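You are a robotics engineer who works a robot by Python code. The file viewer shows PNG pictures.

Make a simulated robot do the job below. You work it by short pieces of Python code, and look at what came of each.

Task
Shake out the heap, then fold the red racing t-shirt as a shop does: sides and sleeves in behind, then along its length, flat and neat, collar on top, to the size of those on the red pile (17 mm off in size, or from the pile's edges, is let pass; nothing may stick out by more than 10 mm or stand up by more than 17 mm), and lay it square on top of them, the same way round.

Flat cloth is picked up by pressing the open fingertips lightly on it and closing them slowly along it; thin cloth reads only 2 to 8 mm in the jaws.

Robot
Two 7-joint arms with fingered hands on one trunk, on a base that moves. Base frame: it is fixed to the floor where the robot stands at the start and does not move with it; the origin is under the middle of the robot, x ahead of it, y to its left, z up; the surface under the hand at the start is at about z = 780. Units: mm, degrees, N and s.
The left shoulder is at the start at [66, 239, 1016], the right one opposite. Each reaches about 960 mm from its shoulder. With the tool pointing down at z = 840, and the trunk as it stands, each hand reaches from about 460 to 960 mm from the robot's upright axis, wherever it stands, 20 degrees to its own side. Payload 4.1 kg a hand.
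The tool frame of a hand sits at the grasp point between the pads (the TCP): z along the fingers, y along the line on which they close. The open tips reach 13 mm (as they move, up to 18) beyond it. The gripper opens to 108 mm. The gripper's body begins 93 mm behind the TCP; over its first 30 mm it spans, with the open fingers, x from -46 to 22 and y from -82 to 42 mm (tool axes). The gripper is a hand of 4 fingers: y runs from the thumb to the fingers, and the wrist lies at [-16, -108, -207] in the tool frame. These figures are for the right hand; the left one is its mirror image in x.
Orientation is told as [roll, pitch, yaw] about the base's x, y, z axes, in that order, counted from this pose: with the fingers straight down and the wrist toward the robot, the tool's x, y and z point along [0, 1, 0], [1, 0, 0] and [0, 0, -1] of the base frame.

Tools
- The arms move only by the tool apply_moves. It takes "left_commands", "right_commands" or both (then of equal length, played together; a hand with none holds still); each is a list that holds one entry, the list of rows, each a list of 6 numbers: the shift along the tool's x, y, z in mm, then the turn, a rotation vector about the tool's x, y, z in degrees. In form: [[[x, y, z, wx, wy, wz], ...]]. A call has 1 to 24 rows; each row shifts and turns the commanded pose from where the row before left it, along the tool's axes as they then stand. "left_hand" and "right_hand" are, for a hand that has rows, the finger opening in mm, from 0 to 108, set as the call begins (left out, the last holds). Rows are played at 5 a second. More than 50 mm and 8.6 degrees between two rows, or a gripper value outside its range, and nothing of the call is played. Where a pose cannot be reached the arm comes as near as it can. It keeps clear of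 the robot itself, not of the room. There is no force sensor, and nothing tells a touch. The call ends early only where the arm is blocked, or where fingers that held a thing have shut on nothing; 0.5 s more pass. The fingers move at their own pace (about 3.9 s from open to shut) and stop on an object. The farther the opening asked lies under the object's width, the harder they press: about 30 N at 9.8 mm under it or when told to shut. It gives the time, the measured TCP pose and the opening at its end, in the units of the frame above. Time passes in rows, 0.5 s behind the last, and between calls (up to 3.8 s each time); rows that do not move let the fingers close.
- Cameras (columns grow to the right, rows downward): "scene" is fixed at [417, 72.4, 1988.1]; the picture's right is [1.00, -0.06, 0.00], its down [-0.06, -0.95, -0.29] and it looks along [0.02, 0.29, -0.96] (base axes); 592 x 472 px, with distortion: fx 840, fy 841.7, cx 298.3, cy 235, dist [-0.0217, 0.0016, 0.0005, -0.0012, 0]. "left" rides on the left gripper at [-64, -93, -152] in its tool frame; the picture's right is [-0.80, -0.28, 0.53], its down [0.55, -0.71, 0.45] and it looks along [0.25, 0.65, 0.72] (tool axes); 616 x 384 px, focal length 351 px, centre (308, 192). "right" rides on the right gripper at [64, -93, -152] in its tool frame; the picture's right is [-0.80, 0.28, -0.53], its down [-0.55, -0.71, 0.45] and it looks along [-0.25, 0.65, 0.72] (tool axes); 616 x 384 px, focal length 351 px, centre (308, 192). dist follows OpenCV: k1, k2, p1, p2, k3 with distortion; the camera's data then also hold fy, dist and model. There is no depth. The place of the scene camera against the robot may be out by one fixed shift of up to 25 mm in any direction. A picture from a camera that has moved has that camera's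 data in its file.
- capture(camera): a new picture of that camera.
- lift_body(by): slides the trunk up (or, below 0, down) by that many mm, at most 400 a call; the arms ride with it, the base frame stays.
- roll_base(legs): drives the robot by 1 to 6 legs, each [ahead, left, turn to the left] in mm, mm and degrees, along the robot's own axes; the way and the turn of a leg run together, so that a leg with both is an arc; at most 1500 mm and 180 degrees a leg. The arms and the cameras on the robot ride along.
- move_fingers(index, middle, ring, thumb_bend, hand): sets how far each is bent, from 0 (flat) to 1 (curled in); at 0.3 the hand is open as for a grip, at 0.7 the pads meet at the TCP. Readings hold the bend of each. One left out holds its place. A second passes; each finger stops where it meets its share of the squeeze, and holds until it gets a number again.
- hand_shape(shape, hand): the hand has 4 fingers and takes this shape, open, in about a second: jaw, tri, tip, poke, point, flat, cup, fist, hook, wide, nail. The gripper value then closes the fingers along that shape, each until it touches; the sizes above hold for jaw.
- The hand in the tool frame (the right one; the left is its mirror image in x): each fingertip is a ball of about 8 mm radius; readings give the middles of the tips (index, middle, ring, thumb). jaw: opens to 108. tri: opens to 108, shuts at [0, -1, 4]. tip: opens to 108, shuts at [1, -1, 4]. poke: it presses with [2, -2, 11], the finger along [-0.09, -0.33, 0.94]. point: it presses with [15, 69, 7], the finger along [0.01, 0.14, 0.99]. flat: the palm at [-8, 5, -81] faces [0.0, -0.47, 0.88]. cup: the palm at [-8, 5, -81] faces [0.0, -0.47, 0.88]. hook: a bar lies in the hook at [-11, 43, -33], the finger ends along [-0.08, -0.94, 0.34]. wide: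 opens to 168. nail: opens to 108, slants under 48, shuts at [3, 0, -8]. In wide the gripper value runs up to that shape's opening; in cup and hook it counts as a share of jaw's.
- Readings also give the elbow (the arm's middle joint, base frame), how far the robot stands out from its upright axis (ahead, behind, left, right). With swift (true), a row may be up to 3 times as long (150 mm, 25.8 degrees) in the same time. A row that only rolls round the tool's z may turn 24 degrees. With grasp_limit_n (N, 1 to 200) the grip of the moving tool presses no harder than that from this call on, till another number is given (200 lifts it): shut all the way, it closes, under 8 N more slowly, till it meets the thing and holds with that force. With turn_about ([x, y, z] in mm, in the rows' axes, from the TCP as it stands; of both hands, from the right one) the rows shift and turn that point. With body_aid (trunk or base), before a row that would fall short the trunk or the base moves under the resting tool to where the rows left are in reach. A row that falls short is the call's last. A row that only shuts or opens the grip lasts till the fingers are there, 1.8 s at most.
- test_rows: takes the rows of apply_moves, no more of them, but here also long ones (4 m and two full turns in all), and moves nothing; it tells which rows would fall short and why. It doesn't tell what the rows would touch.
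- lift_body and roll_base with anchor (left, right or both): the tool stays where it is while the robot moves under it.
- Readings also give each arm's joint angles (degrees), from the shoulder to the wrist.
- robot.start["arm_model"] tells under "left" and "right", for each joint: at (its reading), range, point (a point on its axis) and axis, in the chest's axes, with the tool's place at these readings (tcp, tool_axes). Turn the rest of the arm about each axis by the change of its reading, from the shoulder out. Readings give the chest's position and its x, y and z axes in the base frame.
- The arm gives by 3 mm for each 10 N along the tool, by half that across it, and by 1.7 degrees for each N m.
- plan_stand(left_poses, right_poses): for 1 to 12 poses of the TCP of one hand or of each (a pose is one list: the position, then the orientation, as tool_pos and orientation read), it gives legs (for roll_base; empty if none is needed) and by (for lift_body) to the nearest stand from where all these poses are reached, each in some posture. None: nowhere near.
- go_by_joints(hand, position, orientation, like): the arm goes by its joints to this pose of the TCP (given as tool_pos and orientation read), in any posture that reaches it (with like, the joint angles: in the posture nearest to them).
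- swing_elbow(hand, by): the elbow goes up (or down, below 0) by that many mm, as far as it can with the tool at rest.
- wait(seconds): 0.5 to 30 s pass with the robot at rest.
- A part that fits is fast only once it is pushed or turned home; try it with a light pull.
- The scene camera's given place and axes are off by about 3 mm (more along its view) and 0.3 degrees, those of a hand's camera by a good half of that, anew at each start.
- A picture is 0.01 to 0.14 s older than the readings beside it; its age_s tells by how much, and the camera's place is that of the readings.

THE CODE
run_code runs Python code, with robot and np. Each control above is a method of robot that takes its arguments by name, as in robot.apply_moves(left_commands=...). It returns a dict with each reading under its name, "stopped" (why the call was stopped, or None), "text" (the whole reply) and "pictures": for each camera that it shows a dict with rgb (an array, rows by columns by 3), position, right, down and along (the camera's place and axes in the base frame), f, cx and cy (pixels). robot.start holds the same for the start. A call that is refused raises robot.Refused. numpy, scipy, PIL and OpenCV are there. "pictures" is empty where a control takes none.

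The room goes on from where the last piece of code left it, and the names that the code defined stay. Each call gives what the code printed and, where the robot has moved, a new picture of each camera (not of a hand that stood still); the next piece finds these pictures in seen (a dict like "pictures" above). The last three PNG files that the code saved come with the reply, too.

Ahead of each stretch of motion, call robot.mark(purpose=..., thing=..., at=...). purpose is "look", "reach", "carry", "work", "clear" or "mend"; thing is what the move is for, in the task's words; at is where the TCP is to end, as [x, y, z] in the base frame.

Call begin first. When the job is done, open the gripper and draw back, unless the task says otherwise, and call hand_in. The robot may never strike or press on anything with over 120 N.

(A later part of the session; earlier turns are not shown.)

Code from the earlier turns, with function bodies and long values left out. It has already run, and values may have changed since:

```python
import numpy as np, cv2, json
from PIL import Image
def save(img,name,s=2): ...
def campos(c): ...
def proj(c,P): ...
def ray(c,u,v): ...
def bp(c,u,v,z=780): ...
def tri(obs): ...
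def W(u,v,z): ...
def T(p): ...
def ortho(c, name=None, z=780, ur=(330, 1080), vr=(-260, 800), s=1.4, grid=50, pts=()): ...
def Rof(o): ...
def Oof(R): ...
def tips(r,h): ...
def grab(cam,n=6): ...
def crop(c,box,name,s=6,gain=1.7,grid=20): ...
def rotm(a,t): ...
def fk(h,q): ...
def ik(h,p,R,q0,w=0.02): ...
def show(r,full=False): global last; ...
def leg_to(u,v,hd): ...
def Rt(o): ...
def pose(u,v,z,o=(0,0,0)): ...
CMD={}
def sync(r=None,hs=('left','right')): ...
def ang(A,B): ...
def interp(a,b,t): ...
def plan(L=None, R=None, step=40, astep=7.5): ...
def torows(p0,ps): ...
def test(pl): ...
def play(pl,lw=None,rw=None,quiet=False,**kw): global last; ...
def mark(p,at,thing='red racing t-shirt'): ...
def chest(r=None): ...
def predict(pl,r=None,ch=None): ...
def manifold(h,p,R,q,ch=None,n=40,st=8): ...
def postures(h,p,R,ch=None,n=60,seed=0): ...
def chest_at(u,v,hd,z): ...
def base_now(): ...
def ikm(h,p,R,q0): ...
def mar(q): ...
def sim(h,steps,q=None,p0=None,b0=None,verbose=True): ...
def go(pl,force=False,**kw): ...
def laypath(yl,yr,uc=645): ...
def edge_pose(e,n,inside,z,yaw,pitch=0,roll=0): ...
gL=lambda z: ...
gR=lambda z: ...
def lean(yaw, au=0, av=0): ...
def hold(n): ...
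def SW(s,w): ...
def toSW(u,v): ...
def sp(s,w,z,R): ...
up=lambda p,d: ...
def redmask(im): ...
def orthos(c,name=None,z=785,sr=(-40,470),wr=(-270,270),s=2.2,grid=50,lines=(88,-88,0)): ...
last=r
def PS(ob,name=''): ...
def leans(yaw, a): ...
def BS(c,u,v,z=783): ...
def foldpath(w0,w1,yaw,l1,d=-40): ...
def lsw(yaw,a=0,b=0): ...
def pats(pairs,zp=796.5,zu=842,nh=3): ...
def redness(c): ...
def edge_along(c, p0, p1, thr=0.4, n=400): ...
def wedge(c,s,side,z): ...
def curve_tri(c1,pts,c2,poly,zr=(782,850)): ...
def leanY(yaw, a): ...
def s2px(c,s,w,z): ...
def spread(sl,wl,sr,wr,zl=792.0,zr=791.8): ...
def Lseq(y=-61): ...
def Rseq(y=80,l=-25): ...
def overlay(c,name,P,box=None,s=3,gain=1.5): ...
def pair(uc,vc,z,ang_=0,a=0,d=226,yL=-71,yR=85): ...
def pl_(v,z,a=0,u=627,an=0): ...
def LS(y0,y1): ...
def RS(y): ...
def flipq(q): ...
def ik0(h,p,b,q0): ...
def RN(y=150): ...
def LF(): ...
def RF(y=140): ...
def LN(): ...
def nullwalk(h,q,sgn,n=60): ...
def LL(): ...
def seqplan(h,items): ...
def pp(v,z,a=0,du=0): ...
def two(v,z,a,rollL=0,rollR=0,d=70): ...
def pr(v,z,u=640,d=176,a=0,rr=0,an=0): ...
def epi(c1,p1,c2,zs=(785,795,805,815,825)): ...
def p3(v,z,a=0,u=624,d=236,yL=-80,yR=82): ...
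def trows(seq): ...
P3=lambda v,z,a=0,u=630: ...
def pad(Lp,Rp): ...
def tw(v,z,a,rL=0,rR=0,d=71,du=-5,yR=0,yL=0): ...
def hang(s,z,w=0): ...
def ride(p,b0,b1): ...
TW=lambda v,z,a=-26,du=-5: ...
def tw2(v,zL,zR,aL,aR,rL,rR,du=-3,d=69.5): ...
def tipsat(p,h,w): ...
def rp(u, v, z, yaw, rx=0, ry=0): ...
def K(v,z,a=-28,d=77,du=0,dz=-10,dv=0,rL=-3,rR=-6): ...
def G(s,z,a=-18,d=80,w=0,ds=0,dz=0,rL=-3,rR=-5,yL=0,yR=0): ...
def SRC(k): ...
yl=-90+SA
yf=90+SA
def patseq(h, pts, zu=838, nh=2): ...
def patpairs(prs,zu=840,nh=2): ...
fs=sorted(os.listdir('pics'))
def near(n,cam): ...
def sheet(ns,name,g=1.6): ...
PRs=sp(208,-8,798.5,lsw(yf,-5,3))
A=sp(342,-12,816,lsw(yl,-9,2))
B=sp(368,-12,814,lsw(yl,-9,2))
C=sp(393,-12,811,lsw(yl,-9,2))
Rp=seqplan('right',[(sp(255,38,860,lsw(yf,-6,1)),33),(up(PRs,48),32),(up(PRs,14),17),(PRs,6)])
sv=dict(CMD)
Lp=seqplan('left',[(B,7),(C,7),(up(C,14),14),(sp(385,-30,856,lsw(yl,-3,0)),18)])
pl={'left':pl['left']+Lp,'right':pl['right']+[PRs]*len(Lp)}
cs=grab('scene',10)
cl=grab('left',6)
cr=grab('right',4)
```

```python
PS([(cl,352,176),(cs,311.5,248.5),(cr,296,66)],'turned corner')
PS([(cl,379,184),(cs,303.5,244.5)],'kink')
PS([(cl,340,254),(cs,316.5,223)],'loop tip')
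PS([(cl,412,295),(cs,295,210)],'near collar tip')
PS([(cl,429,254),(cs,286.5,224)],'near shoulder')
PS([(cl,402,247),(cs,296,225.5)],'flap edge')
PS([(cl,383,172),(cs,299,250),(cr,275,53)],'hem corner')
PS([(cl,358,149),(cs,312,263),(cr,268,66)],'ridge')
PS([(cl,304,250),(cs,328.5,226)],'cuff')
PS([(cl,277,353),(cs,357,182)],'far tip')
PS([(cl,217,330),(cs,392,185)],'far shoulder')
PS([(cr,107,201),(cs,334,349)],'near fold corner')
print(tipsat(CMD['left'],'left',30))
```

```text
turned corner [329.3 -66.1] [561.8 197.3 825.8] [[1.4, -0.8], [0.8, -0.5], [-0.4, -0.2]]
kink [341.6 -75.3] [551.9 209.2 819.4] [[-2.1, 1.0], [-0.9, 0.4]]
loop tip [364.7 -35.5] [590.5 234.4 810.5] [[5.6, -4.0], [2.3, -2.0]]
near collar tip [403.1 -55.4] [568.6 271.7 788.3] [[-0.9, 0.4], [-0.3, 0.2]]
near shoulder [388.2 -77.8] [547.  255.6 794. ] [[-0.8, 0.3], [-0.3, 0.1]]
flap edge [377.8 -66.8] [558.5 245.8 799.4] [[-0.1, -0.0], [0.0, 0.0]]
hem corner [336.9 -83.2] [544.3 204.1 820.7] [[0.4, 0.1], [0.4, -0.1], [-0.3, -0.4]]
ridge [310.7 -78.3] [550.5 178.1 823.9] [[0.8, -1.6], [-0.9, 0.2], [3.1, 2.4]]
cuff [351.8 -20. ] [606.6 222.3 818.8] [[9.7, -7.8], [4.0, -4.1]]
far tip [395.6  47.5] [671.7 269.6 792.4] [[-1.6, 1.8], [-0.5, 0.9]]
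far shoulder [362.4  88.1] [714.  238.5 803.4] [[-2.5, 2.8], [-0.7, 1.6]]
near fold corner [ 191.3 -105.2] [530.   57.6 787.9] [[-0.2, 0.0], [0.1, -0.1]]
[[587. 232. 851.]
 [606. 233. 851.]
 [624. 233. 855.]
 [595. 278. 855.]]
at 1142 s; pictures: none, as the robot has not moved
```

```python
Rb=lsw(yl-4,-9,2)
A=sp(335,-59,824,Rb);B=sp(362,-57,818,Rb);C=sp(392,-54,812,Rb)
Lp=seqplan('left',[(up(A,32),26),(up(A,14),10),(A,7),(B,7),(C,7),(up(C,14),14),(sp(378,-52,856,lsw(yl-4,-3,0)),18)])
predict({'left':Lp})
mark('work',C)
r=go({'left':Lp})
cs=grab('scene',4);cl=grab('left',3);cr=grab('right',3)
print(orthos(cs,'a.png',z=797,sr=(80,480),wr=(-150,200),s=3,lines=(83,-96,-7)))
crop(cr,(200,20,420,180),'b.png',s=5,gain=1.7)
crop(cl,(160,100,440,384),'c.png',s=4,gain=2.1)
```

```text
left q [ 67.  57. -91.  95. -63.  43. 111.] elbow [ 389.  575. 1194.] vmax 575.0 zmin 1183.0 err 0.0
t=1146.7 stopped=None
 left: uvz=[573.4 247.4 854.4] rpy_t=[ -0.1   2.8 -91. ] w=30.2 q=[66.8, 56.7, -90.8, 95.9, -63.6, 42.9, 111.2] el=[ 385.  577. 1194.]
 right: uvz=[626.3  78.3 799.4] rpy_t=[ 3.  -5.2 92.8] w=24.5 q=[69.3, 47.8, -105.9, 91.5, -43.2, 17.5, 109.6] el=[ 578. -320. 1175.]
 base uv=[96. 39.] hd=10.3 chest z=1235.0
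 err {'left': [0.1, 0.6, -1.6]}
{190: (-105, 80), 220: (-103, 82), 250: (-99, 83), 280: (-97, 85), 310: (-92, 92), 340: (-87, 91), 370: (-81, 85)}
at 1147 s; pictures: scene, left, a.png, b.png, c.png
```

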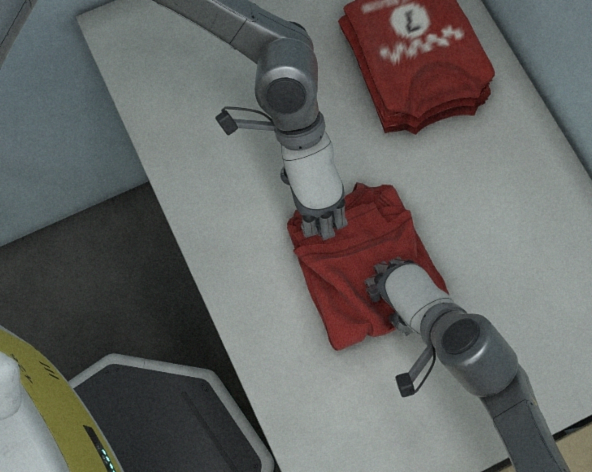

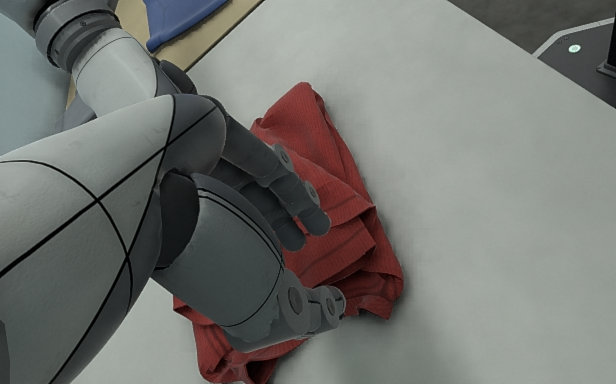

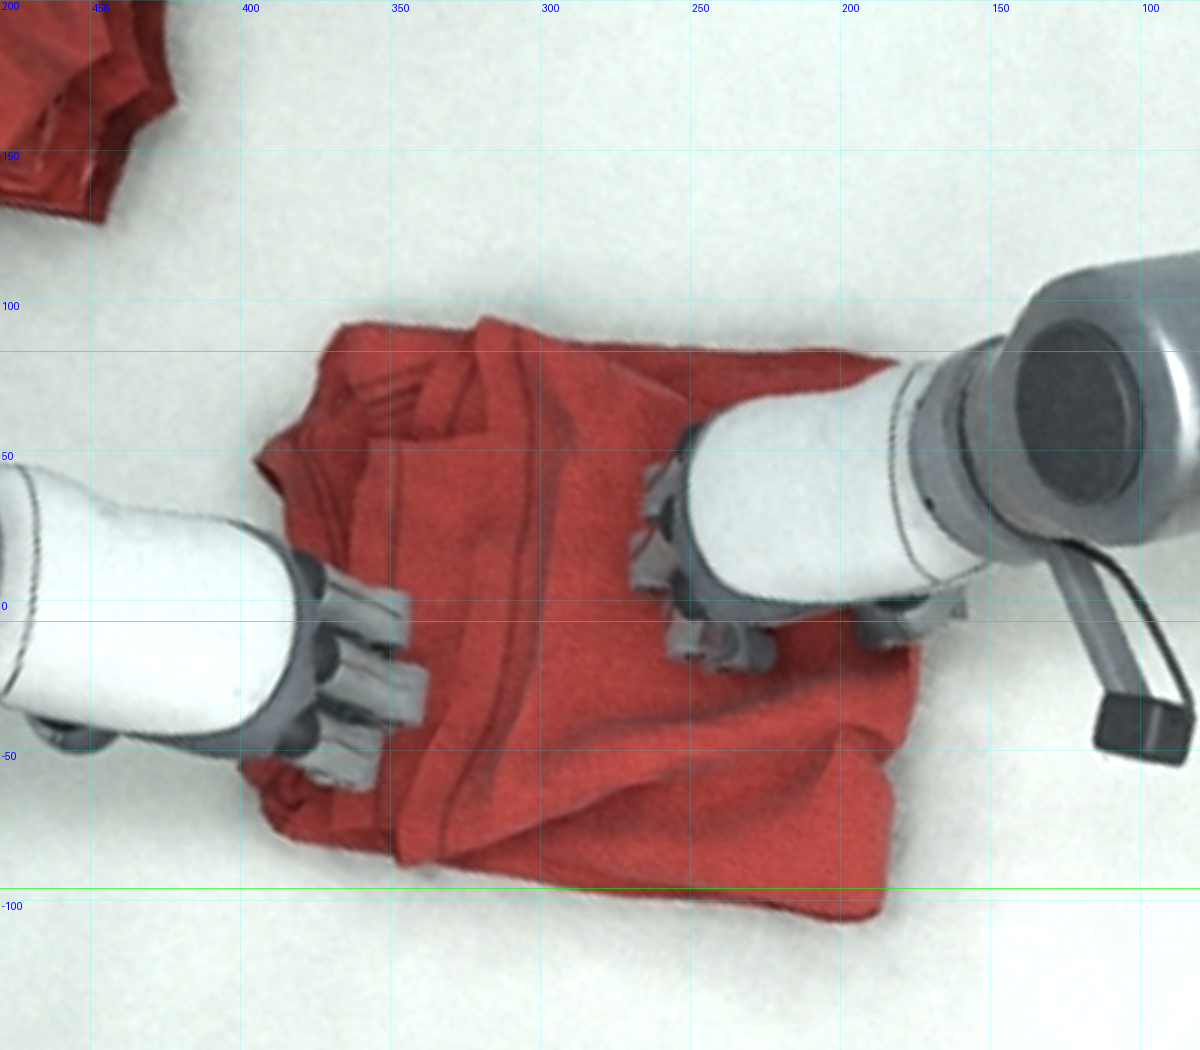

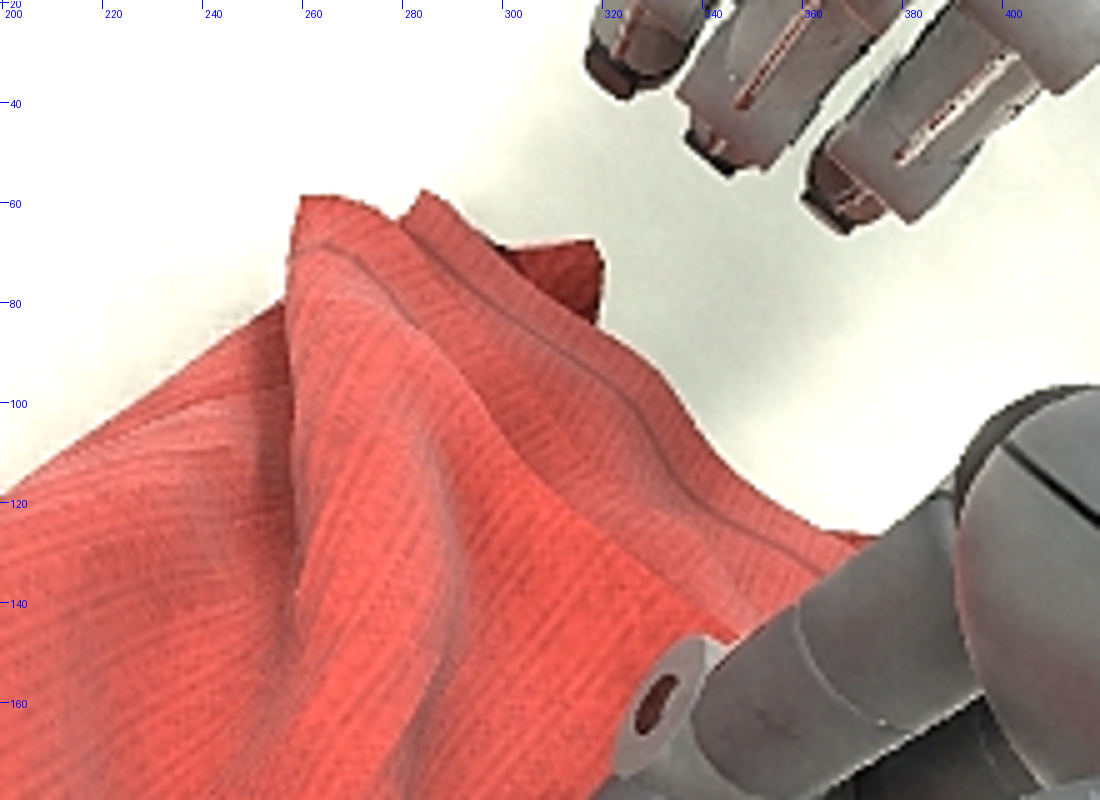

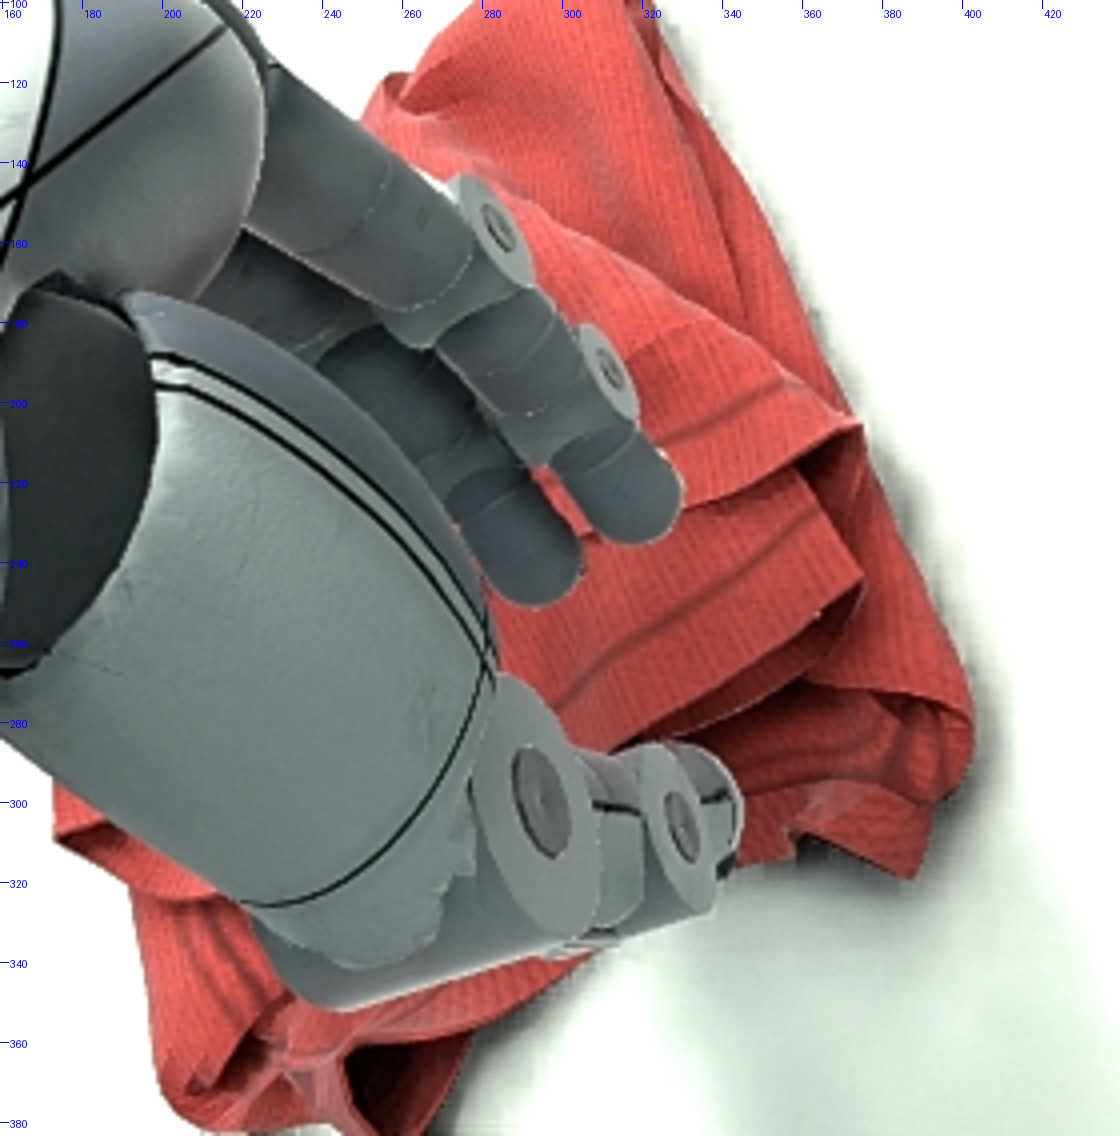

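```python
p1=SW(185,-12);p2=SW(380,5);d=(p2-p1)/np.linalg.norm(p2-p1)
old=dict(nearSh=SW(388,-78),nearTip=SW(403,-55),farTip=SW(395,47),farSh=SW(365,89),nearFold=SW(191,-105),farFold=SW(178,80),midFold=SW(173,0),backHemFar=SW(357,54),backHemNear=SW(369,-76),frontFar=SW(318,92),frontNear=SW(346,-87))
SA=float(np.degrees(np.arctan2(-d[0],d[1])));SO=p1-185*d;yl=-90+SA;yf=90+SA
print(SO,SA);print({k:toSW(*v).round(0).tolist() for k,v in old.items()})
am=robot.start['arm_model']
print([ (j['range']) for j in am['left']['joints']] if 'joints' in am['left'] else am['left'])
print([ (j['range']) for j in am['right']['joints']] if 'joints' in am['right'] else '')
for a_ in (35,45,52):
    print('lean',a_)
    sim('right',[(sp(330,60,860,lsw(yf,10)),None),(sp(410,60,850,lsw(yf,a_)),None),(sp(400,60,815,lsw(yf,a_)),None),(sp(315,60,815,lsw(yf,a_)),None)])
    sim('left',[(sp(410,-66,850,lsw(yl,a_)),None),(sp(400,-66,815,lsw(yl,a_)),None),(sp(315,-66,815,lsw(yl,a_)),None)])
```

```text
[ 616.93461718 -128.7708429 ] -1.9824195903758037
{'nearSh': [382.0, -83.0], 'nearTip': [398.0, -62.0], 'farTip': [399.0, 41.0], 'farSh': [373.0, 85.0], 'nearFold': [183.0, -93.0], 'farFold': [186.0, 92.0], 'midFold': [174.0, 13.0], 'backHemFar': [362.0, 51.0], 'backHemNear': [363.0, -80.0], 'frontFar': [327.0, 92.0], 'frontNear': [339.0, -89.0]}
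{'at': [-9.67, 80.16, 53.56, 123.94, 89.69, -98.91, 24.39], 'range': array([[ -69.,  173.],
       [ -26.,  150.],
       [-150.,  150.],
       [  -1.,  147.],
       [-167.,  167.],
       [-118.,  118.],
       [-175.,  175.]]), 'point': [[66.9, 163.3, 0.9], [63.2, 236.8, 1.3], [54.5, 349.8, -17.3], [56.4, 618.8, -39.2], [132.9, 604.2, 38.8], [294.8, 571.6, 204.3], [327.9, 572.0, 160.4]], 'axis': [[0.0009, -0.9546, -0.2977], [0.9863, 0.05, -0.1573], [0.0758, -0.9838, 0.1627], [0.7064, -0.0621, -0.7051], [-0.6262, 0.4097, -0.6634], [-0.3263, -0.9104, -0.2542], [-0.6026, -0.0069, 0.798]], 'slides': [False, False, False, False, False, False, False], 'tcp': [403.2, 557.0, -2.6], 'tool_axes': [[-0.0036, 1.0, 0.0059], [1.0, 0.0036, 0.001], [0.001, 0.0059, -1.0]], 'A': array([[ 9.00050737e-04, -9.54653815e-01, -2.97716783e-01],
       [ 9.86284723e-01,  4.99992255e-02, -1.57297563e-01],
       [ 7.57969921e-02, -9.83760960e-01,  1.62693544e-01],
       [ 7.06391742e-01, -6.20992741e-02, -7.05091758e-01],
       [-6.26174925e-01,  4.09683595e-01, -6.63373436e-01],
       [-3.26313462e-01, -9.10437561e-01, -2.54210488e-01],
       [-6.02606517e-01, -6.90007462e-03,  7.98008631e-01]]), 'P': array([[ 66.9, 163.3,   0.9],
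       [ 63.2, 236.8,   1.3],
       [ 54.5, 349.8, -17.3],
       [ 56.4, 618.8, -39.2],
       [132.9, 604.2,  38.8],
       [294.8, 571.6, 204.3],
       [327.9, 572. , 160.4]]), 'range0': array([[ -66.,  170.],
       [ -23.,  147.],
       [-147.,  147.],
       [   2.,  144.],
       [-164.,  164.],
       [-115.,  115.],
       [-172.,  172.]])}

lean 35
  r [688. 199. 860.] q [  94.   26. -122.   73.  -38.   25.  134.] el [ 607. -129. 1274.] vmax -129 marg 25 err 0.0
  r [691. 279. 850.] q [  93.   -6. -135.   27.  -31.   62.  139.] el [ 535.   50. 1205.] vmax 50 marg 12 err 0.0
  r [691. 269. 815.] q [  89.   -7. -136.   24.  -31.   60.  137.] el [ 533.   46. 1179.] vmax 46 marg 11 err 0.0
  r [688. 184. 815.] q [  96.    7. -135.   53.  -37.   46.  142.] el [ 578.  -19. 1251.] vmax 12 marg 12 err 0.0
  l [565. 283. 850.] q [ 38.  55. -67.  79. -29.  63.  66.] el [ 291.  595. 1069.] vmax 602 marg 51 err 0.0
  l [565. 273. 815.] q [ 37.  51. -69.  75. -29.  63.  63.] el [ 295.  580. 1049.] vmax 580 marg 52 err 0.0
  l [562. 188. 815.] q [ 38.  46. -70.  81. -33.  53.  69.] el [ 313.  557. 1032.] vmax 570 marg 57 err 0.0
lean 45
  r [688. 199. 860.] q [  94.   26. -122.   73.  -38.   25.  134.] el [ 607. -129. 1274.] vmax -129 marg 25 err 0.0
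  r [691. 279. 850.] q [  87.  -15. -147.    5.  -26.   78.  136.] el [ 498.   77. 1149.] vmax 77 marg 0 err 13.6
  r [691. 269. 815.] q [  83.  -15. -147.    5.  -28.   75.  136.] el [ 496.   70. 1129.] vmax 70 marg 0 err 15.4
  r [688. 184. 815.] q [  95.   -1. -141.   42.  -34.   58.  142.] el [ 556.   22. 1227.] vmax 50 marg 4 err 0.0
  l [565. 283. 850.] q [ 35.  51. -65.  73. -23.  71.  61.] el [ 285.  580. 1041.] vmax 601 marg 44 err 0.0
  l [565. 273. 815.] q [ 34.  47. -66.  68. -23.  72.  58.] el [ 290.  564. 1023.] vmax 564 marg 43 err 0.0
  l [562. 188. 815.] q [ 34.  43. -67.  75. -26.  61.  61.] el [ 301.  541. 1004.] vmax 554 marg 49 err 0.0
lean 52
  r [688. 199. 860.] q [  94.   26. -122.   73.  -38.   25.  134.] el [ 607. -129. 1274.] vmax -129 marg 25 err 0.0
  r [691. 279. 850.] q [  87.  -17. -147.    4.  -31.   81.  138.] el [ 491.   84. 1148.] vmax 84 marg 0 err 31.3
  r [691. 269. 815.] q [  83.  -17. -147.    4.  -33.   79.  138.] el [ 489.   78. 1128.] vmax 78 marg 0 err 33.1
  r [688. 184. 815.] q [  91.   -6. -142.   29.  -36.   69.  142.] el [ 538.   41. 1190.] vmax 66 marg 0 err 9.1
  l [565. 283. 850.] q [ 33.  48. -63.  69. -19.  77.  57.] el [ 285.  567. 1023.] vmax 600 marg 38 err 0.0
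  l [565. 273. 815.] q [ 33.  44. -65.  63. -19.  78.  54.] el [ 291.  549. 1005.] vmax 549 marg 37 err 0.0
  l [562. 188. 815.] q [ 32.  40. -65.  71. -22.  67.  57.] el [296. 527. 987.] vmax 540 marg 43 err 0.0
at 1147 s; pictures: none, as the robot has not moved
```

```python
import itertools
b0=base_now();res_all=[]
pre={'right':sp(300,60,860,lsw(yf,5)),'left':sp(330,-66,860,lsw(yl,5))}
q0={h:sim(h,[(pre[h],None)],verbose=False)[0] for h in pre}
for bu,bv,hd,cz in itertools.product([105],[60,110,160,210],[14,22,30],[1180,1235]):
    b=(bu,bv,hd,cz);o=[]
    for h,w,y in (('left',-66,yl),('right',60,yf)):
        p1=ride(pre[h],b0,b)
        q,res=sim(h,[(sp(380,w,870,lsw(y,25)),None),(sp(405,w,830,lsw(y,47)),None),(sp(400,w,812,lsw(y,47)),None),(sp(320,w,812,lsw(y,47)),None),(sp(300,w,900,lsw(y,25)),None),(sp(206,w,1030,lsw(y,-5)),None)],q=q0[h],p0=p1,b0=b,verbose=False)
        res=np.array(res);o+=[res[:,0].max().round(1),res[:,1].max().round(0),res[:,2].min().round(0)]
    res_all.append((b,[float(x) for x in o]))
for x in res_all: print(x)
```

```text
((105, 60, 14, 1180), [0.0, 626.0, 30.0, 0.0, 91.0, 7.0])
((105, 60, 14, 1235), [0.0, 617.0, 30.0, 0.0, 95.0, 4.0])
((105, 60, 22, 1180), [0.0, 634.0, 35.0, 0.0, 101.0, 4.0])
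((105, 60, 22, 1235), [0.0, 630.0, 36.0, 0.0, 107.0, 3.0])
((105, 60, 30, 1180), [0.0, 647.0, 37.0, 0.0, 115.0, 0.0])
((105, 60, 30, 1235), [0.0, 644.0, 33.0, 0.0, 124.0, 0.0])
((105, 110, 14, 1180), [0.0, 662.0, 28.0, 0.0, 107.0, 6.0])
((105, 110, 14, 1235), [0.0, 657.0, 28.0, 0.0, 113.0, 5.0])
((105, 110, 22, 1180), [0.0, 678.0, 33.0, 0.0, 120.0, 2.0])
((105, 110, 22, 1235), [0.0, 675.0, 33.0, 0.0, 128.0, 1.0])
((105, 110, 30, 1180), [0.0, 698.0, 36.0, 0.0, 137.0, 0.0])
((105, 110, 30, 1235), [0.0, 695.0, 34.0, 0.0, 148.0, 0.0])
((105, 160, 14, 1180), [0.0, 705.0, 27.0, 0.0, 125.0, 4.0])
((105, 160, 14, 1235), [0.0, 696.0, 27.0, 0.0, 133.0, 3.0])
((105, 160, 22, 1180), [0.0, 730.0, 31.0, 0.0, 139.0, 0.0])
((105, 160, 22, 1235), [0.0, 725.0, 31.0, 0.0, 150.0, 0.0])
((105, 160, 30, 1180), [0.0, 748.0, 30.0, 0.0, 154.0, 0.0])
((105, 160, 30, 1235), [0.0, 746.0, 28.0, 0.0, 164.0, 0.0])
((105, 210, 14, 1180), [0.0, 751.0, 26.0, 0.0, 142.0, 2.0])
((105, 210, 14, 1235), [0.0, 749.0, 26.0, 0.0, 152.0, 1.0])
((105, 210, 22, 1180), [0.0, 779.0, 30.0, 0.0, 158.0, 0.0])
((105, 210, 22, 1235), [0.0, 778.0, 30.0, 0.0, 170.0, 0.0])
((105, 210, 30, 1180), [0.0, 800.0, 23.0, 0.0, 165.0, 0.0])
((105, 210, 30, 1235), [0.0, 797.0, 21.0, 0.0, 177.0, 0.0])
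at 1147 s; pictures: none, as the robot has not moved
```

```python
for b in [(96,39,10.3,1180),(96,39,10.3,1130),(96,39,10.3,1090),(108,70,10,1180),(108,70,10,1140),(108,90,6,1180),(108,100,10,1150)]:
  for dy in (0,-12):
    o=[]
    for h,w,y in (('left',-66,yl),('right',60,yf+dy)):
        p1=ride(pre[h],b0,b)
        q,res=sim(h,[(sp(380,w,870,lsw(y,25)),None),(sp(405,w,830,lsw(y,47)),None),(sp(400,w,812,lsw(y,47)),None),(sp(320,w,812,lsw(y,47)),None),(sp(300,w,900,lsw(y,25)),None),(sp(206,w,1030,lsw(y,-5)),None)],q=q0[h],p0=p1,b0=b,verbose=False)
        res=np.array(res);o+=[float(res[:,0].max().round(1)),float(res[:,1].max().round(0)),res[:,2].round(0).astype(int).tolist()]
    print(b,dy,o)
print(last['text'][-700:])
```

```text
(96, 39, 10.3, 1180) 0 [0.0, 614.0, [48, 45, 45, 50, 43, 30], 9.6, 80.0, [21, 0, 0, 5, 11, 22]]
(96, 39, 10.3, 1180) -12 [0.0, 614.0, [48, 45, 45, 50, 43, 30], 0.0, 85.0, [14, 0, 0, 4, 8, 16]]
(96, 39, 10.3, 1130) 0 [0.0, 622.0, [46, 47, 47, 53, 40, 30], 2.4, 84.0, [22, 0, 0, 7, 12, 22]]
(96, 39, 10.3, 1130) -12 [0.0, 622.0, [46, 47, 47, 53, 40, 30], 0.0, 83.0, [15, 3, 2, 5, 9, 17]]
(96, 39, 10.3, 1090) 0 [0.0, 626.0, [44, 47, 49, 50, 38, 30], 0.1, 83.0, [23, 6, 6, 10, 15, 24]]
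(96, 39, 10.3, 1090) -12 [0.0, 626.0, [44, 47, 49, 50, 38, 30], 0.0, 81.0, [16, 5, 5, 6, 10, 18]]
(108, 70, 10, 1180) 0 [0.0, 640.0, [46, 50, 50, 55, 40, 27], 0.0, 91.0, [20, 8, 7, 9, 13, 22]]
(108, 70, 10, 1180) -12 [0.0, 640.0, [46, 50, 50, 55, 40, 27], 0.0, 101.0, [12, 2, 1, 2, 5, 13]]
(108, 70, 10, 1140) 0 [0.0, 647.0, [43, 46, 52, 52, 38, 27], 0.0, 88.0, [21, 10, 9, 10, 14, 23]]
(108, 70, 10, 1140) -12 [0.0, 647.0, [43, 46, 52, 52, 38, 27], 0.0, 97.0, [14, 4, 4, 4, 7, 15]]
(108, 90, 6, 1180) 0 [0.0, 659.0, [42, 46, 54, 54, 37, 23], 0.0, 96.0, [21, 9, 8, 10, 14, 24]]
(108, 90, 6, 1180) -12 [0.0, 659.0, [42, 46, 54, 54, 37, 23], 0.0, 104.0, [14, 3, 2, 3, 7, 16]]
(108, 100, 10, 1150) 0 [0.0, 664.0, [42, 46, 55, 53, 38, 25], 0.0, 97.0, [20, 10, 10, 9, 13, 22]]
(108, 100, 10, 1150) -12 [0.0, 664.0, [42, 46, 55, 53, 38, 25], 0.0, 111.0, [12, 4, 3, 2, 5, 13]]
bow: [141.0, 679.0, 1194.0]
right_tool_pos: [551.4, 307.2, 799.4]
right_orientation: [3.0, -5.2, 114.8]
right_gripper_width: 24.5
right_shape: jaw
right_bend: [0.61, 0.61, 0.61, 0.61]
right_fingertips: [[9.6, 19.7, 3.8], [-9.8, 20.2, 4.7], [-27.9, 20.0, 0.4], [-0.8, -20.4, 2.6]]
right_joint angles: [69.3, 47.8, -105.9, 91.5, -43.2, 17.5, 109.6]
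right_elbow: [656.0, -80.0, 1175.0]
left joints allow a turn about the tool's z of: [360.0, -20.0]
trunk travel left (down, up): [-742.0, 198.0]
robot x, y, heading: [73.9, 72.3, 32.3]
stands out: [630.0, 290.0, 560.0, 520.0]
chest position: [81.4, 72.3, 1235.0]
chest axes: [[0.8458, 0.5335, -0.0041], [-0.5335, 0.8458, -0.0001], [0.0034, 0.0023, 1.0]]
at 1147 s; pictures: none, as the robot has not moved
```

```python
RL=lsw(yl,-2,4);RR=lsw(yf+3,-2,3)
def pat_in(h,s,w,z,R,dw,zu=848):
    A=sp(s,w,z,R)
    return [(sp(s,w-dw,zu,R),36),(sp(s,w-dw,z+24,R),16),(A,7),(None,2),(up(A,zu-z-6),20)]
Lp=seqplan('left',pat_in('left',322,-62,800,RL,4)+pat_in('left',222,-54,799.5,RL,4))
Rp=seqplan('right',[(up(CMD['right'],46),16)]+pat_in('right',208,56,799,RR,-5)+pat_in('right',288,56,800,RR,-5))
print(len(Lp),len(Rp))
pl=pad(Lp,Rp);predict(pl)
mark('work',Rp[-4])
r=go(pl,lw=24)
cs=grab('scene',6);cl=grab('left',3);cr=grab('right',3)
print(orthos(cs,'a.png',z=797,sr=(80,480),wr=(-150,200),s=3,lines=(88,-88,0)))
crop(cr,(0,0,440,384),'b.png',s=2.7,gain=1.7)
```

```text
27 30
left q [ 73.  37. -95.  90. -67.  39. 127.] elbow [ 471.  473. 1173.] vmax 561.0 zmin 1143.0 err 0.0
right q [  79.   37. -108.   79.  -38.   23.  117.] elbow [ 610. -232. 1206.] vmax -226.0 zmin 1171.0 err 0.0
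t=1153.8 stopped=None
 left: uvz=[571.2  95.6 840.3] rpy_t=[ -3.8   1.8 -92.1] w=23.8 q=[72.5, 37.4, -94.8, 90.5, -67.5, 38.5, 127.5] el=[ 468.  475. 1174.]
 right: uvz=[684.4 154.7 841.4] rpy_t=[ 2.6 -2.1 91.2] w=24.5 q=[79.0, 37.4, -107.6, 79.3, -40.0, 23.2, 117.9] el=[ 606. -235. 1209.]
 base uv=[96. 39.] hd=10.3 chest z=1237.4
 err {'left': [0.6, 0.6, -1.7], 'right': [1.5, -2.4, -0.6]}
{190: (-97, 92), 220: (-93, 39), 250: (-94, 90), 280: (-93, 61), 310: (-90, 50), 340: (-87, 53), 370: (-43, 88)}
at 1154 s; pictures: scene, right, left, a.png, b.png
```

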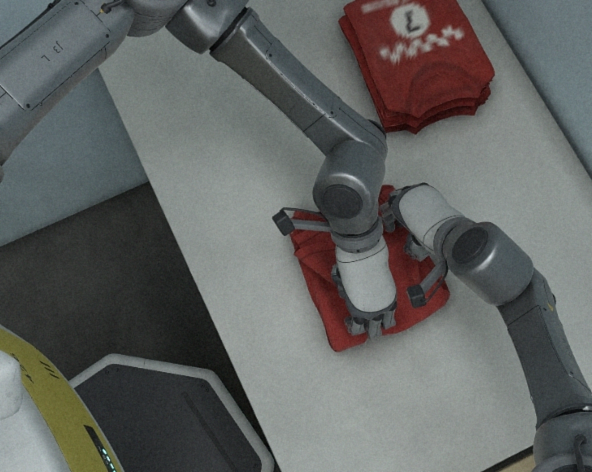

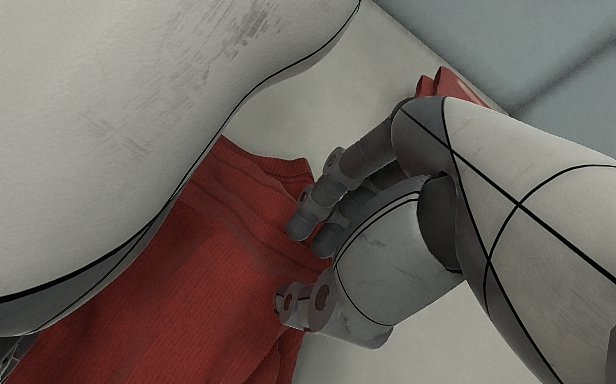

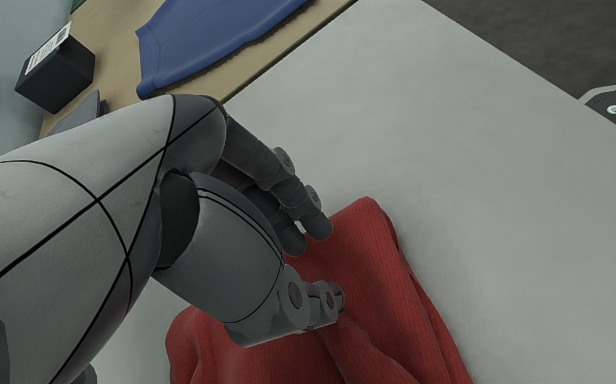

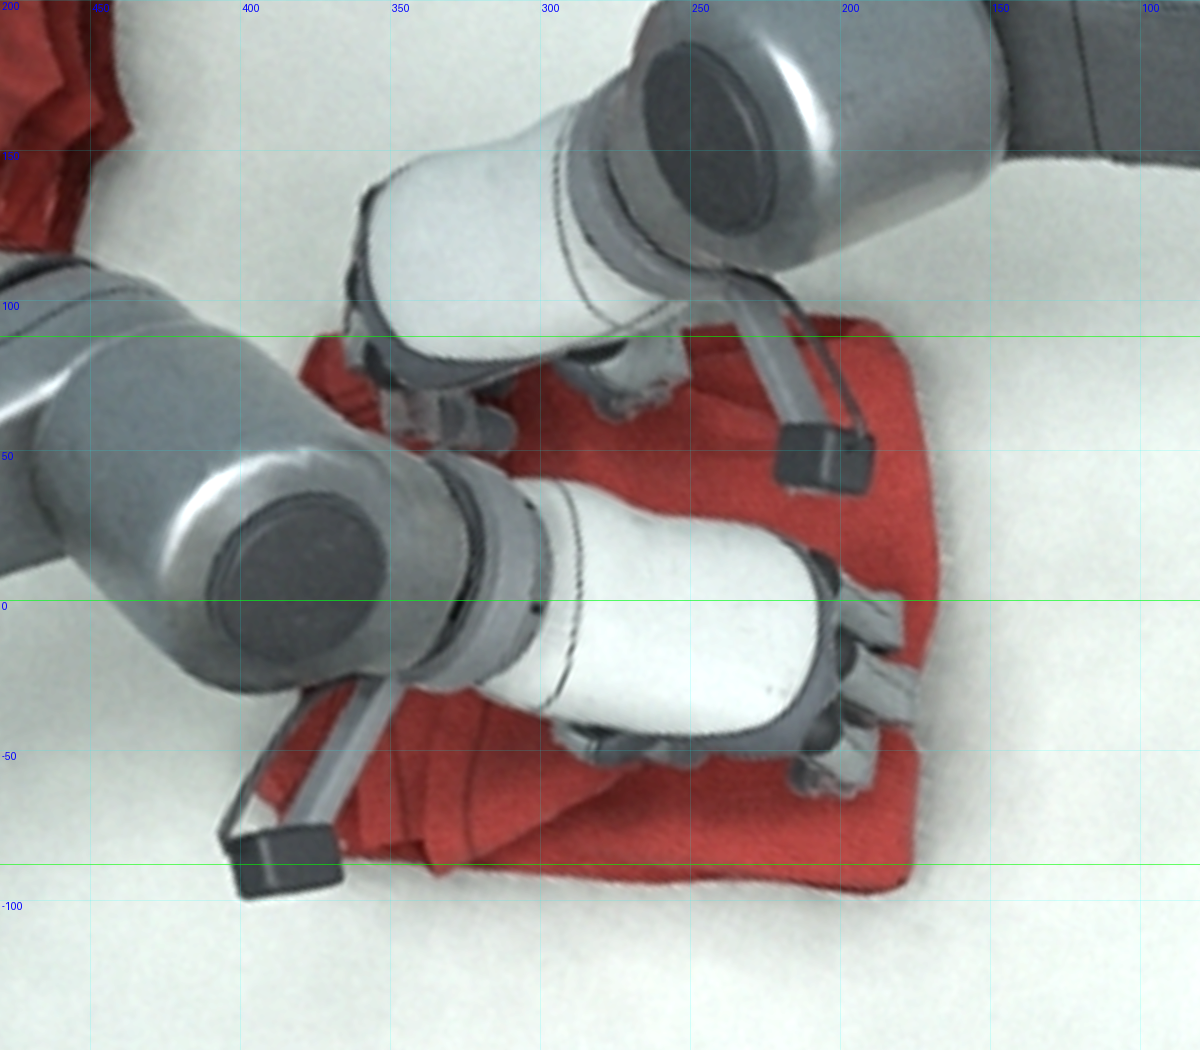

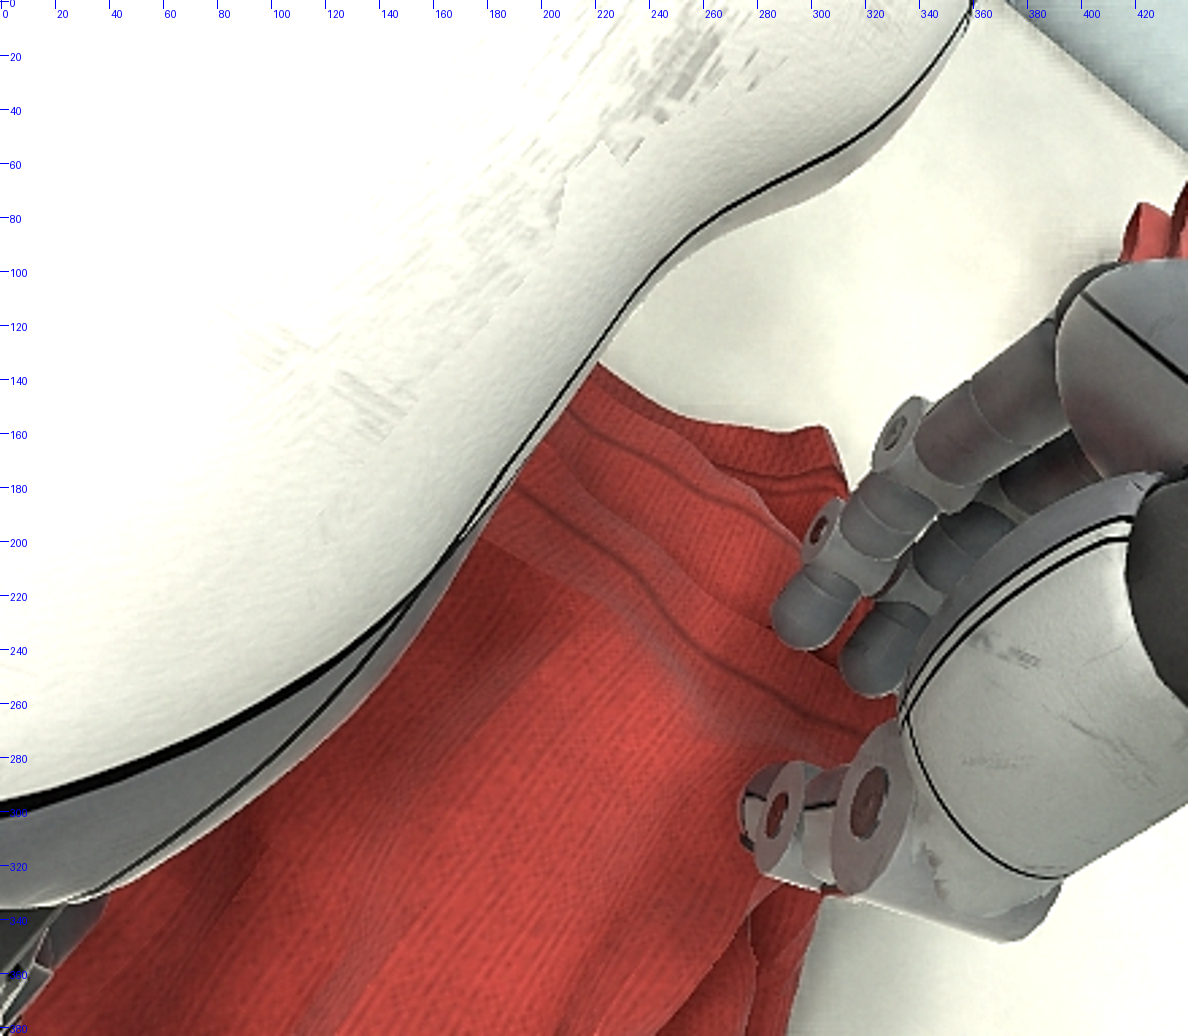

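```python
b0=base_now();b1=np.array([104,72,12,1165.])
tL=sp(432,-66,850,lsw(yl,40));tR=sp(415,60,868,lsw(yf,30))
pL=ride(tL,b1,b0);pR=ride(tR,b1,b0)
print(T(pL[0]).round(0),T(pR[0]).round(0))
mL=sp(270,-62,890,lsw(yl,8));mR=sp(305,58,892,lsw(yf,6))
sim('left',[(mL,None),(pL,None),(tL,b1)]);sim('right',[(mR,None),(pR,None),(tR,b1)])
pl=plan(L=[mL,pL],R=[mR,pR],step=30,astep=6)
mark('reach',tR)
r=go(pl,lw=50,rw=50,quiet=True)
r=robot.roll_base(legs=[leg_to(*b1[:3])]);last=r
r=robot.lift_body(by=float(b1[3]-r['chest position'][2]));show(r);sync()
cs=grab('scene',8);cl=grab('left',5);cr=grab('right',5)
print(orthos(cs,'a.png',z=797,sr=(80,480),wr=(-150,200),s=3,lines=(88,-88,0)))
crop(cr,(0,0,616,384),'b.png',s=2,gain=1.7)
crop(cl,(0,0,616,384),'c.png',s=2,gain=1.7)
```

```text
[564. 259. 922.] [689. 234. 940.]
  l [564. 143. 890.] q [ 65.  49. -86.  97. -61.  39. 114.] el [ 410.  548. 1166.] vmax 548 marg 47 err 0.0
  l [564. 259. 922.] q [ 38.  55. -61.  86. -29.  64.  73.] el [ 291.  598. 1078.] vmax 598 marg 48 err 0.0
  l [566. 305. 850.] q [ 38.  55. -61.  86. -29.  64.  73.] el [ 283.  637. 1006.] vmax 637 marg 51 err 0.0
  r [685. 174. 892.] q [  93.   33. -118.   80.  -41.   23.  133.] el [ 609. -178. 1291.] vmax -178 marg 29 err 0.0
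  r [689. 234. 940.] q [ 106.   11. -128.   57.  -35.   51.  145.] el [ 572.  -21. 1331.] vmax -21 marg 19 err 0.0
  r [691. 284. 868.] q [ 106.   11. -128.   57.  -35.   51.  145.] el [ 582.   26. 1259.] vmax 26 marg 19 err 0.0
t=1159.1 stopped=None
 left: uvz=[565.9 306.3 851.7] rpy_t=[  0.3 -40.1 -91.9] w=49.7 q=[38.4, 57.5, -61.9, 87.9, -27.6, 63.3, 72.3] el=[ 280.  639. 1014.]
 right: uvz=[692.  281.  871.5] rpy_t=[-0.1 30.  88.1] w=49.0 q=[107.8, 12.1, -127.4, 59.5, -35.2, 49.7, 146.2] el=[ 584.   20. 1269.]
 base uv=[105.  64.] hd=11.9 chest z=1165.4
{220: (-94, -65), 250: (-94, -21), 280: (-93, -12), 310: (-90, 17), 340: (-87, 63), 370: (-85, 88)}
at 1159 s; pictures: scene, right, left, a.png, b.png, c.png
```

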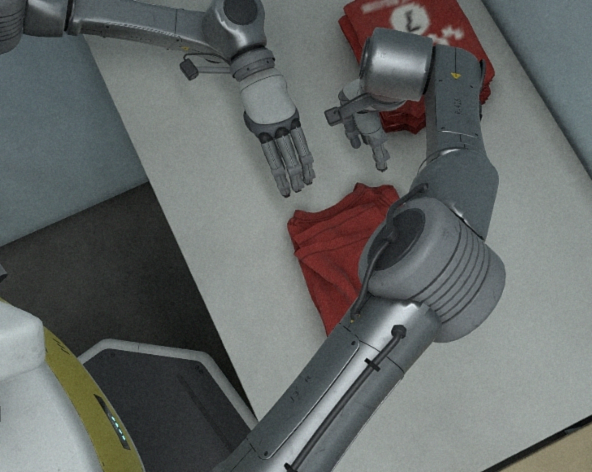

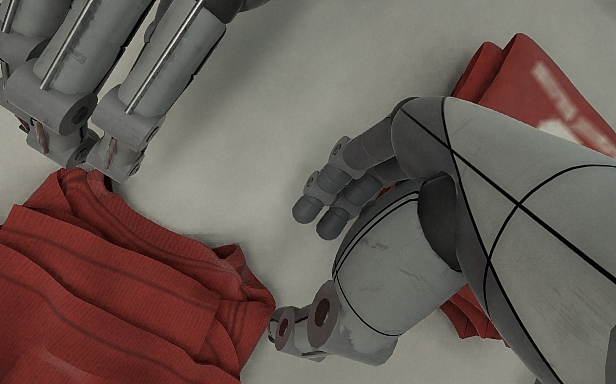

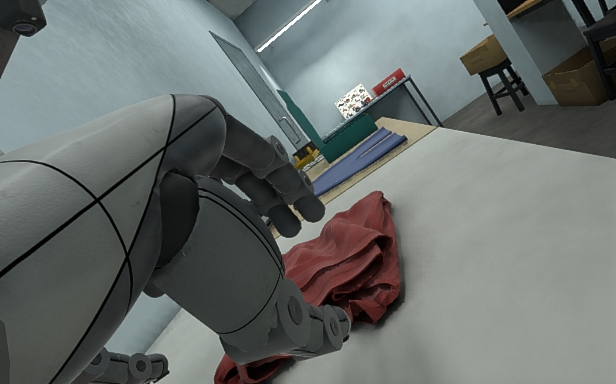

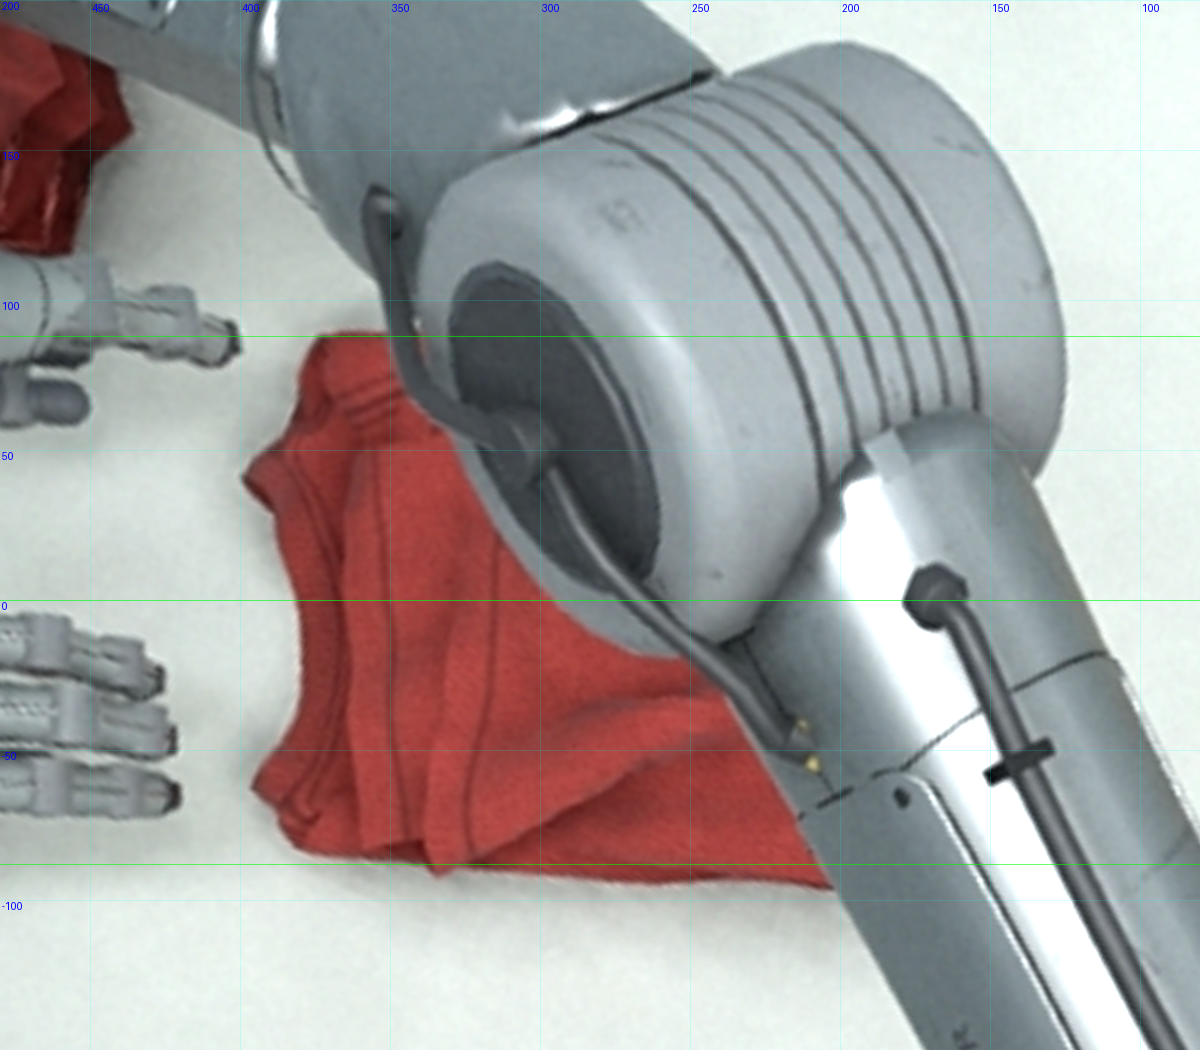

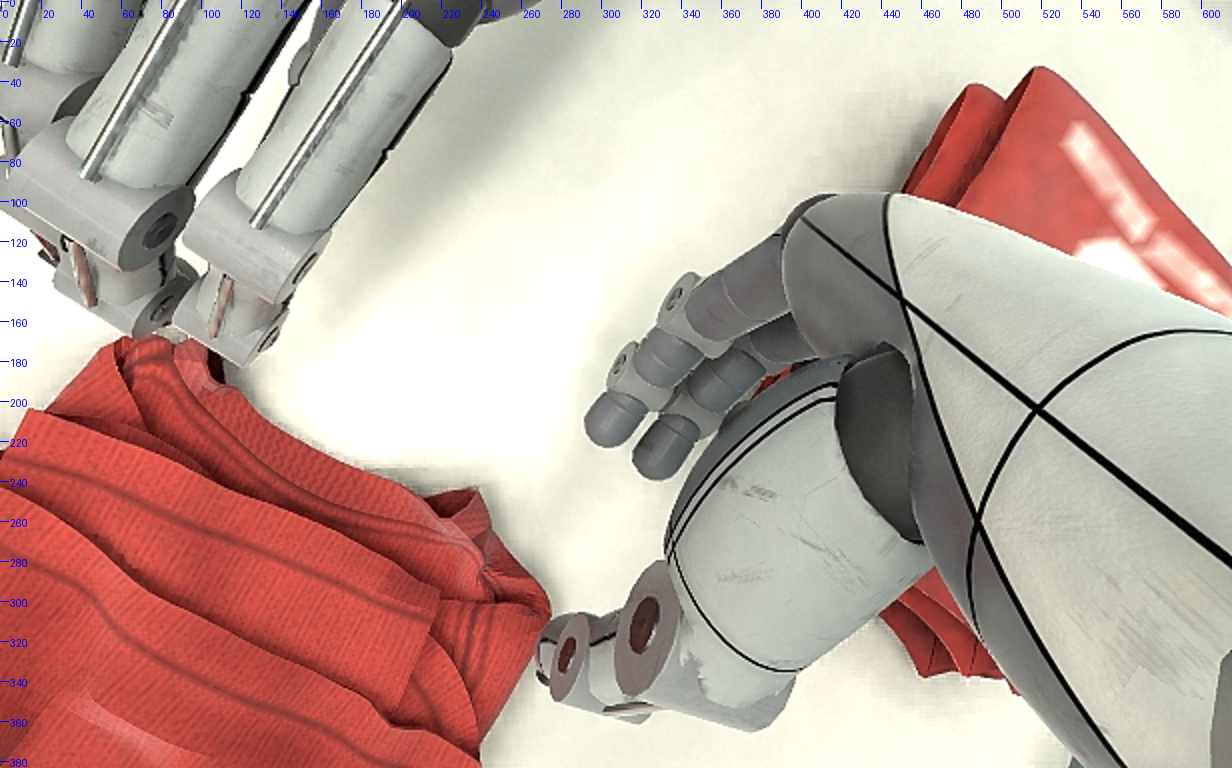

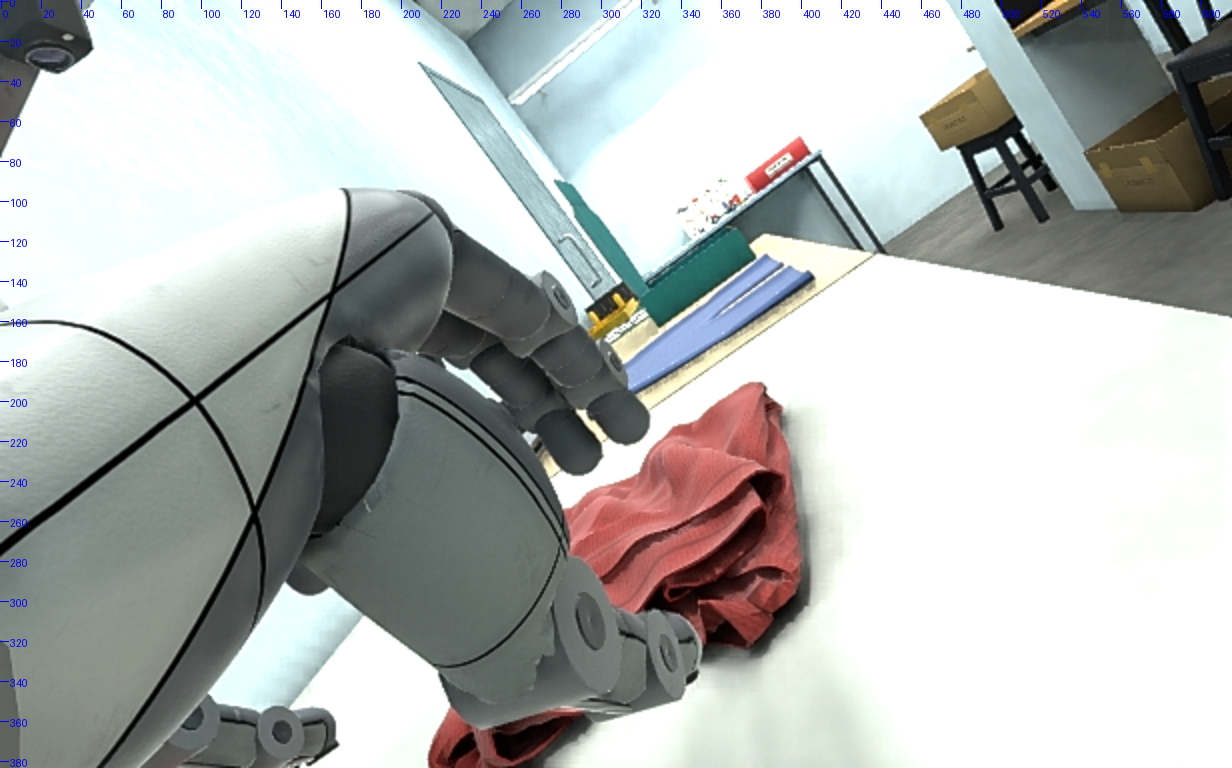

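```python
cl=grab('left',10);cr=grab('right',8)
crop(cl,(300,260,430,350),'a.png',s=9,gain=2.3,grid=10)
crop(cl,(200,335,320,384),'c.png',s=10,gain=2.3,grid=10)
crop(cr,(190,225,290,345),'b.png',s=9,gain=2.0,grid=10)
print(toSW(*T(cl['position'])[:2]),cl['position'][2],toSW(*T(cr['position'])[:2]),cr['position'][2])
PS([(cr,237,243),(cs,356.5,182.5)],'far tip')
PS([(cr,274,303),(cs,391.5,185)],'far shoulder')
PS([(cl,373,323),(cs,295,210),(cr,96,169)],'near tip')
PS([(cl,399,296),(cs,286.5,224),(cr,60,170)],'near shoulder')
```

```text
[ 601.52563924 -131.16701883] 908.0 [407.33951424  -4.80472676] 1049.5
far tip [401.6  40.2] [671.  271.2 789.7] [[1.7, 1.4], [-1.0, 0.3]]
far shoulder [378.   89.7] [719.6 245.9 783.9] [[1.2, 0.4], [-0.5, 0.4]]
near tip [397.9 -62.6] [568.1 271.1 787.3] [[1.6, -4.5], [-0.4, 0.9], [7.5, -0.1]]
near shoulder [383.9 -82. ] [548.3 257.8 785.5] [[0.3, -1.1], [-0.0, 0.2], [1.9, -0.1]]
at 1159 s; pictures: a.png, c.png, b.png
```

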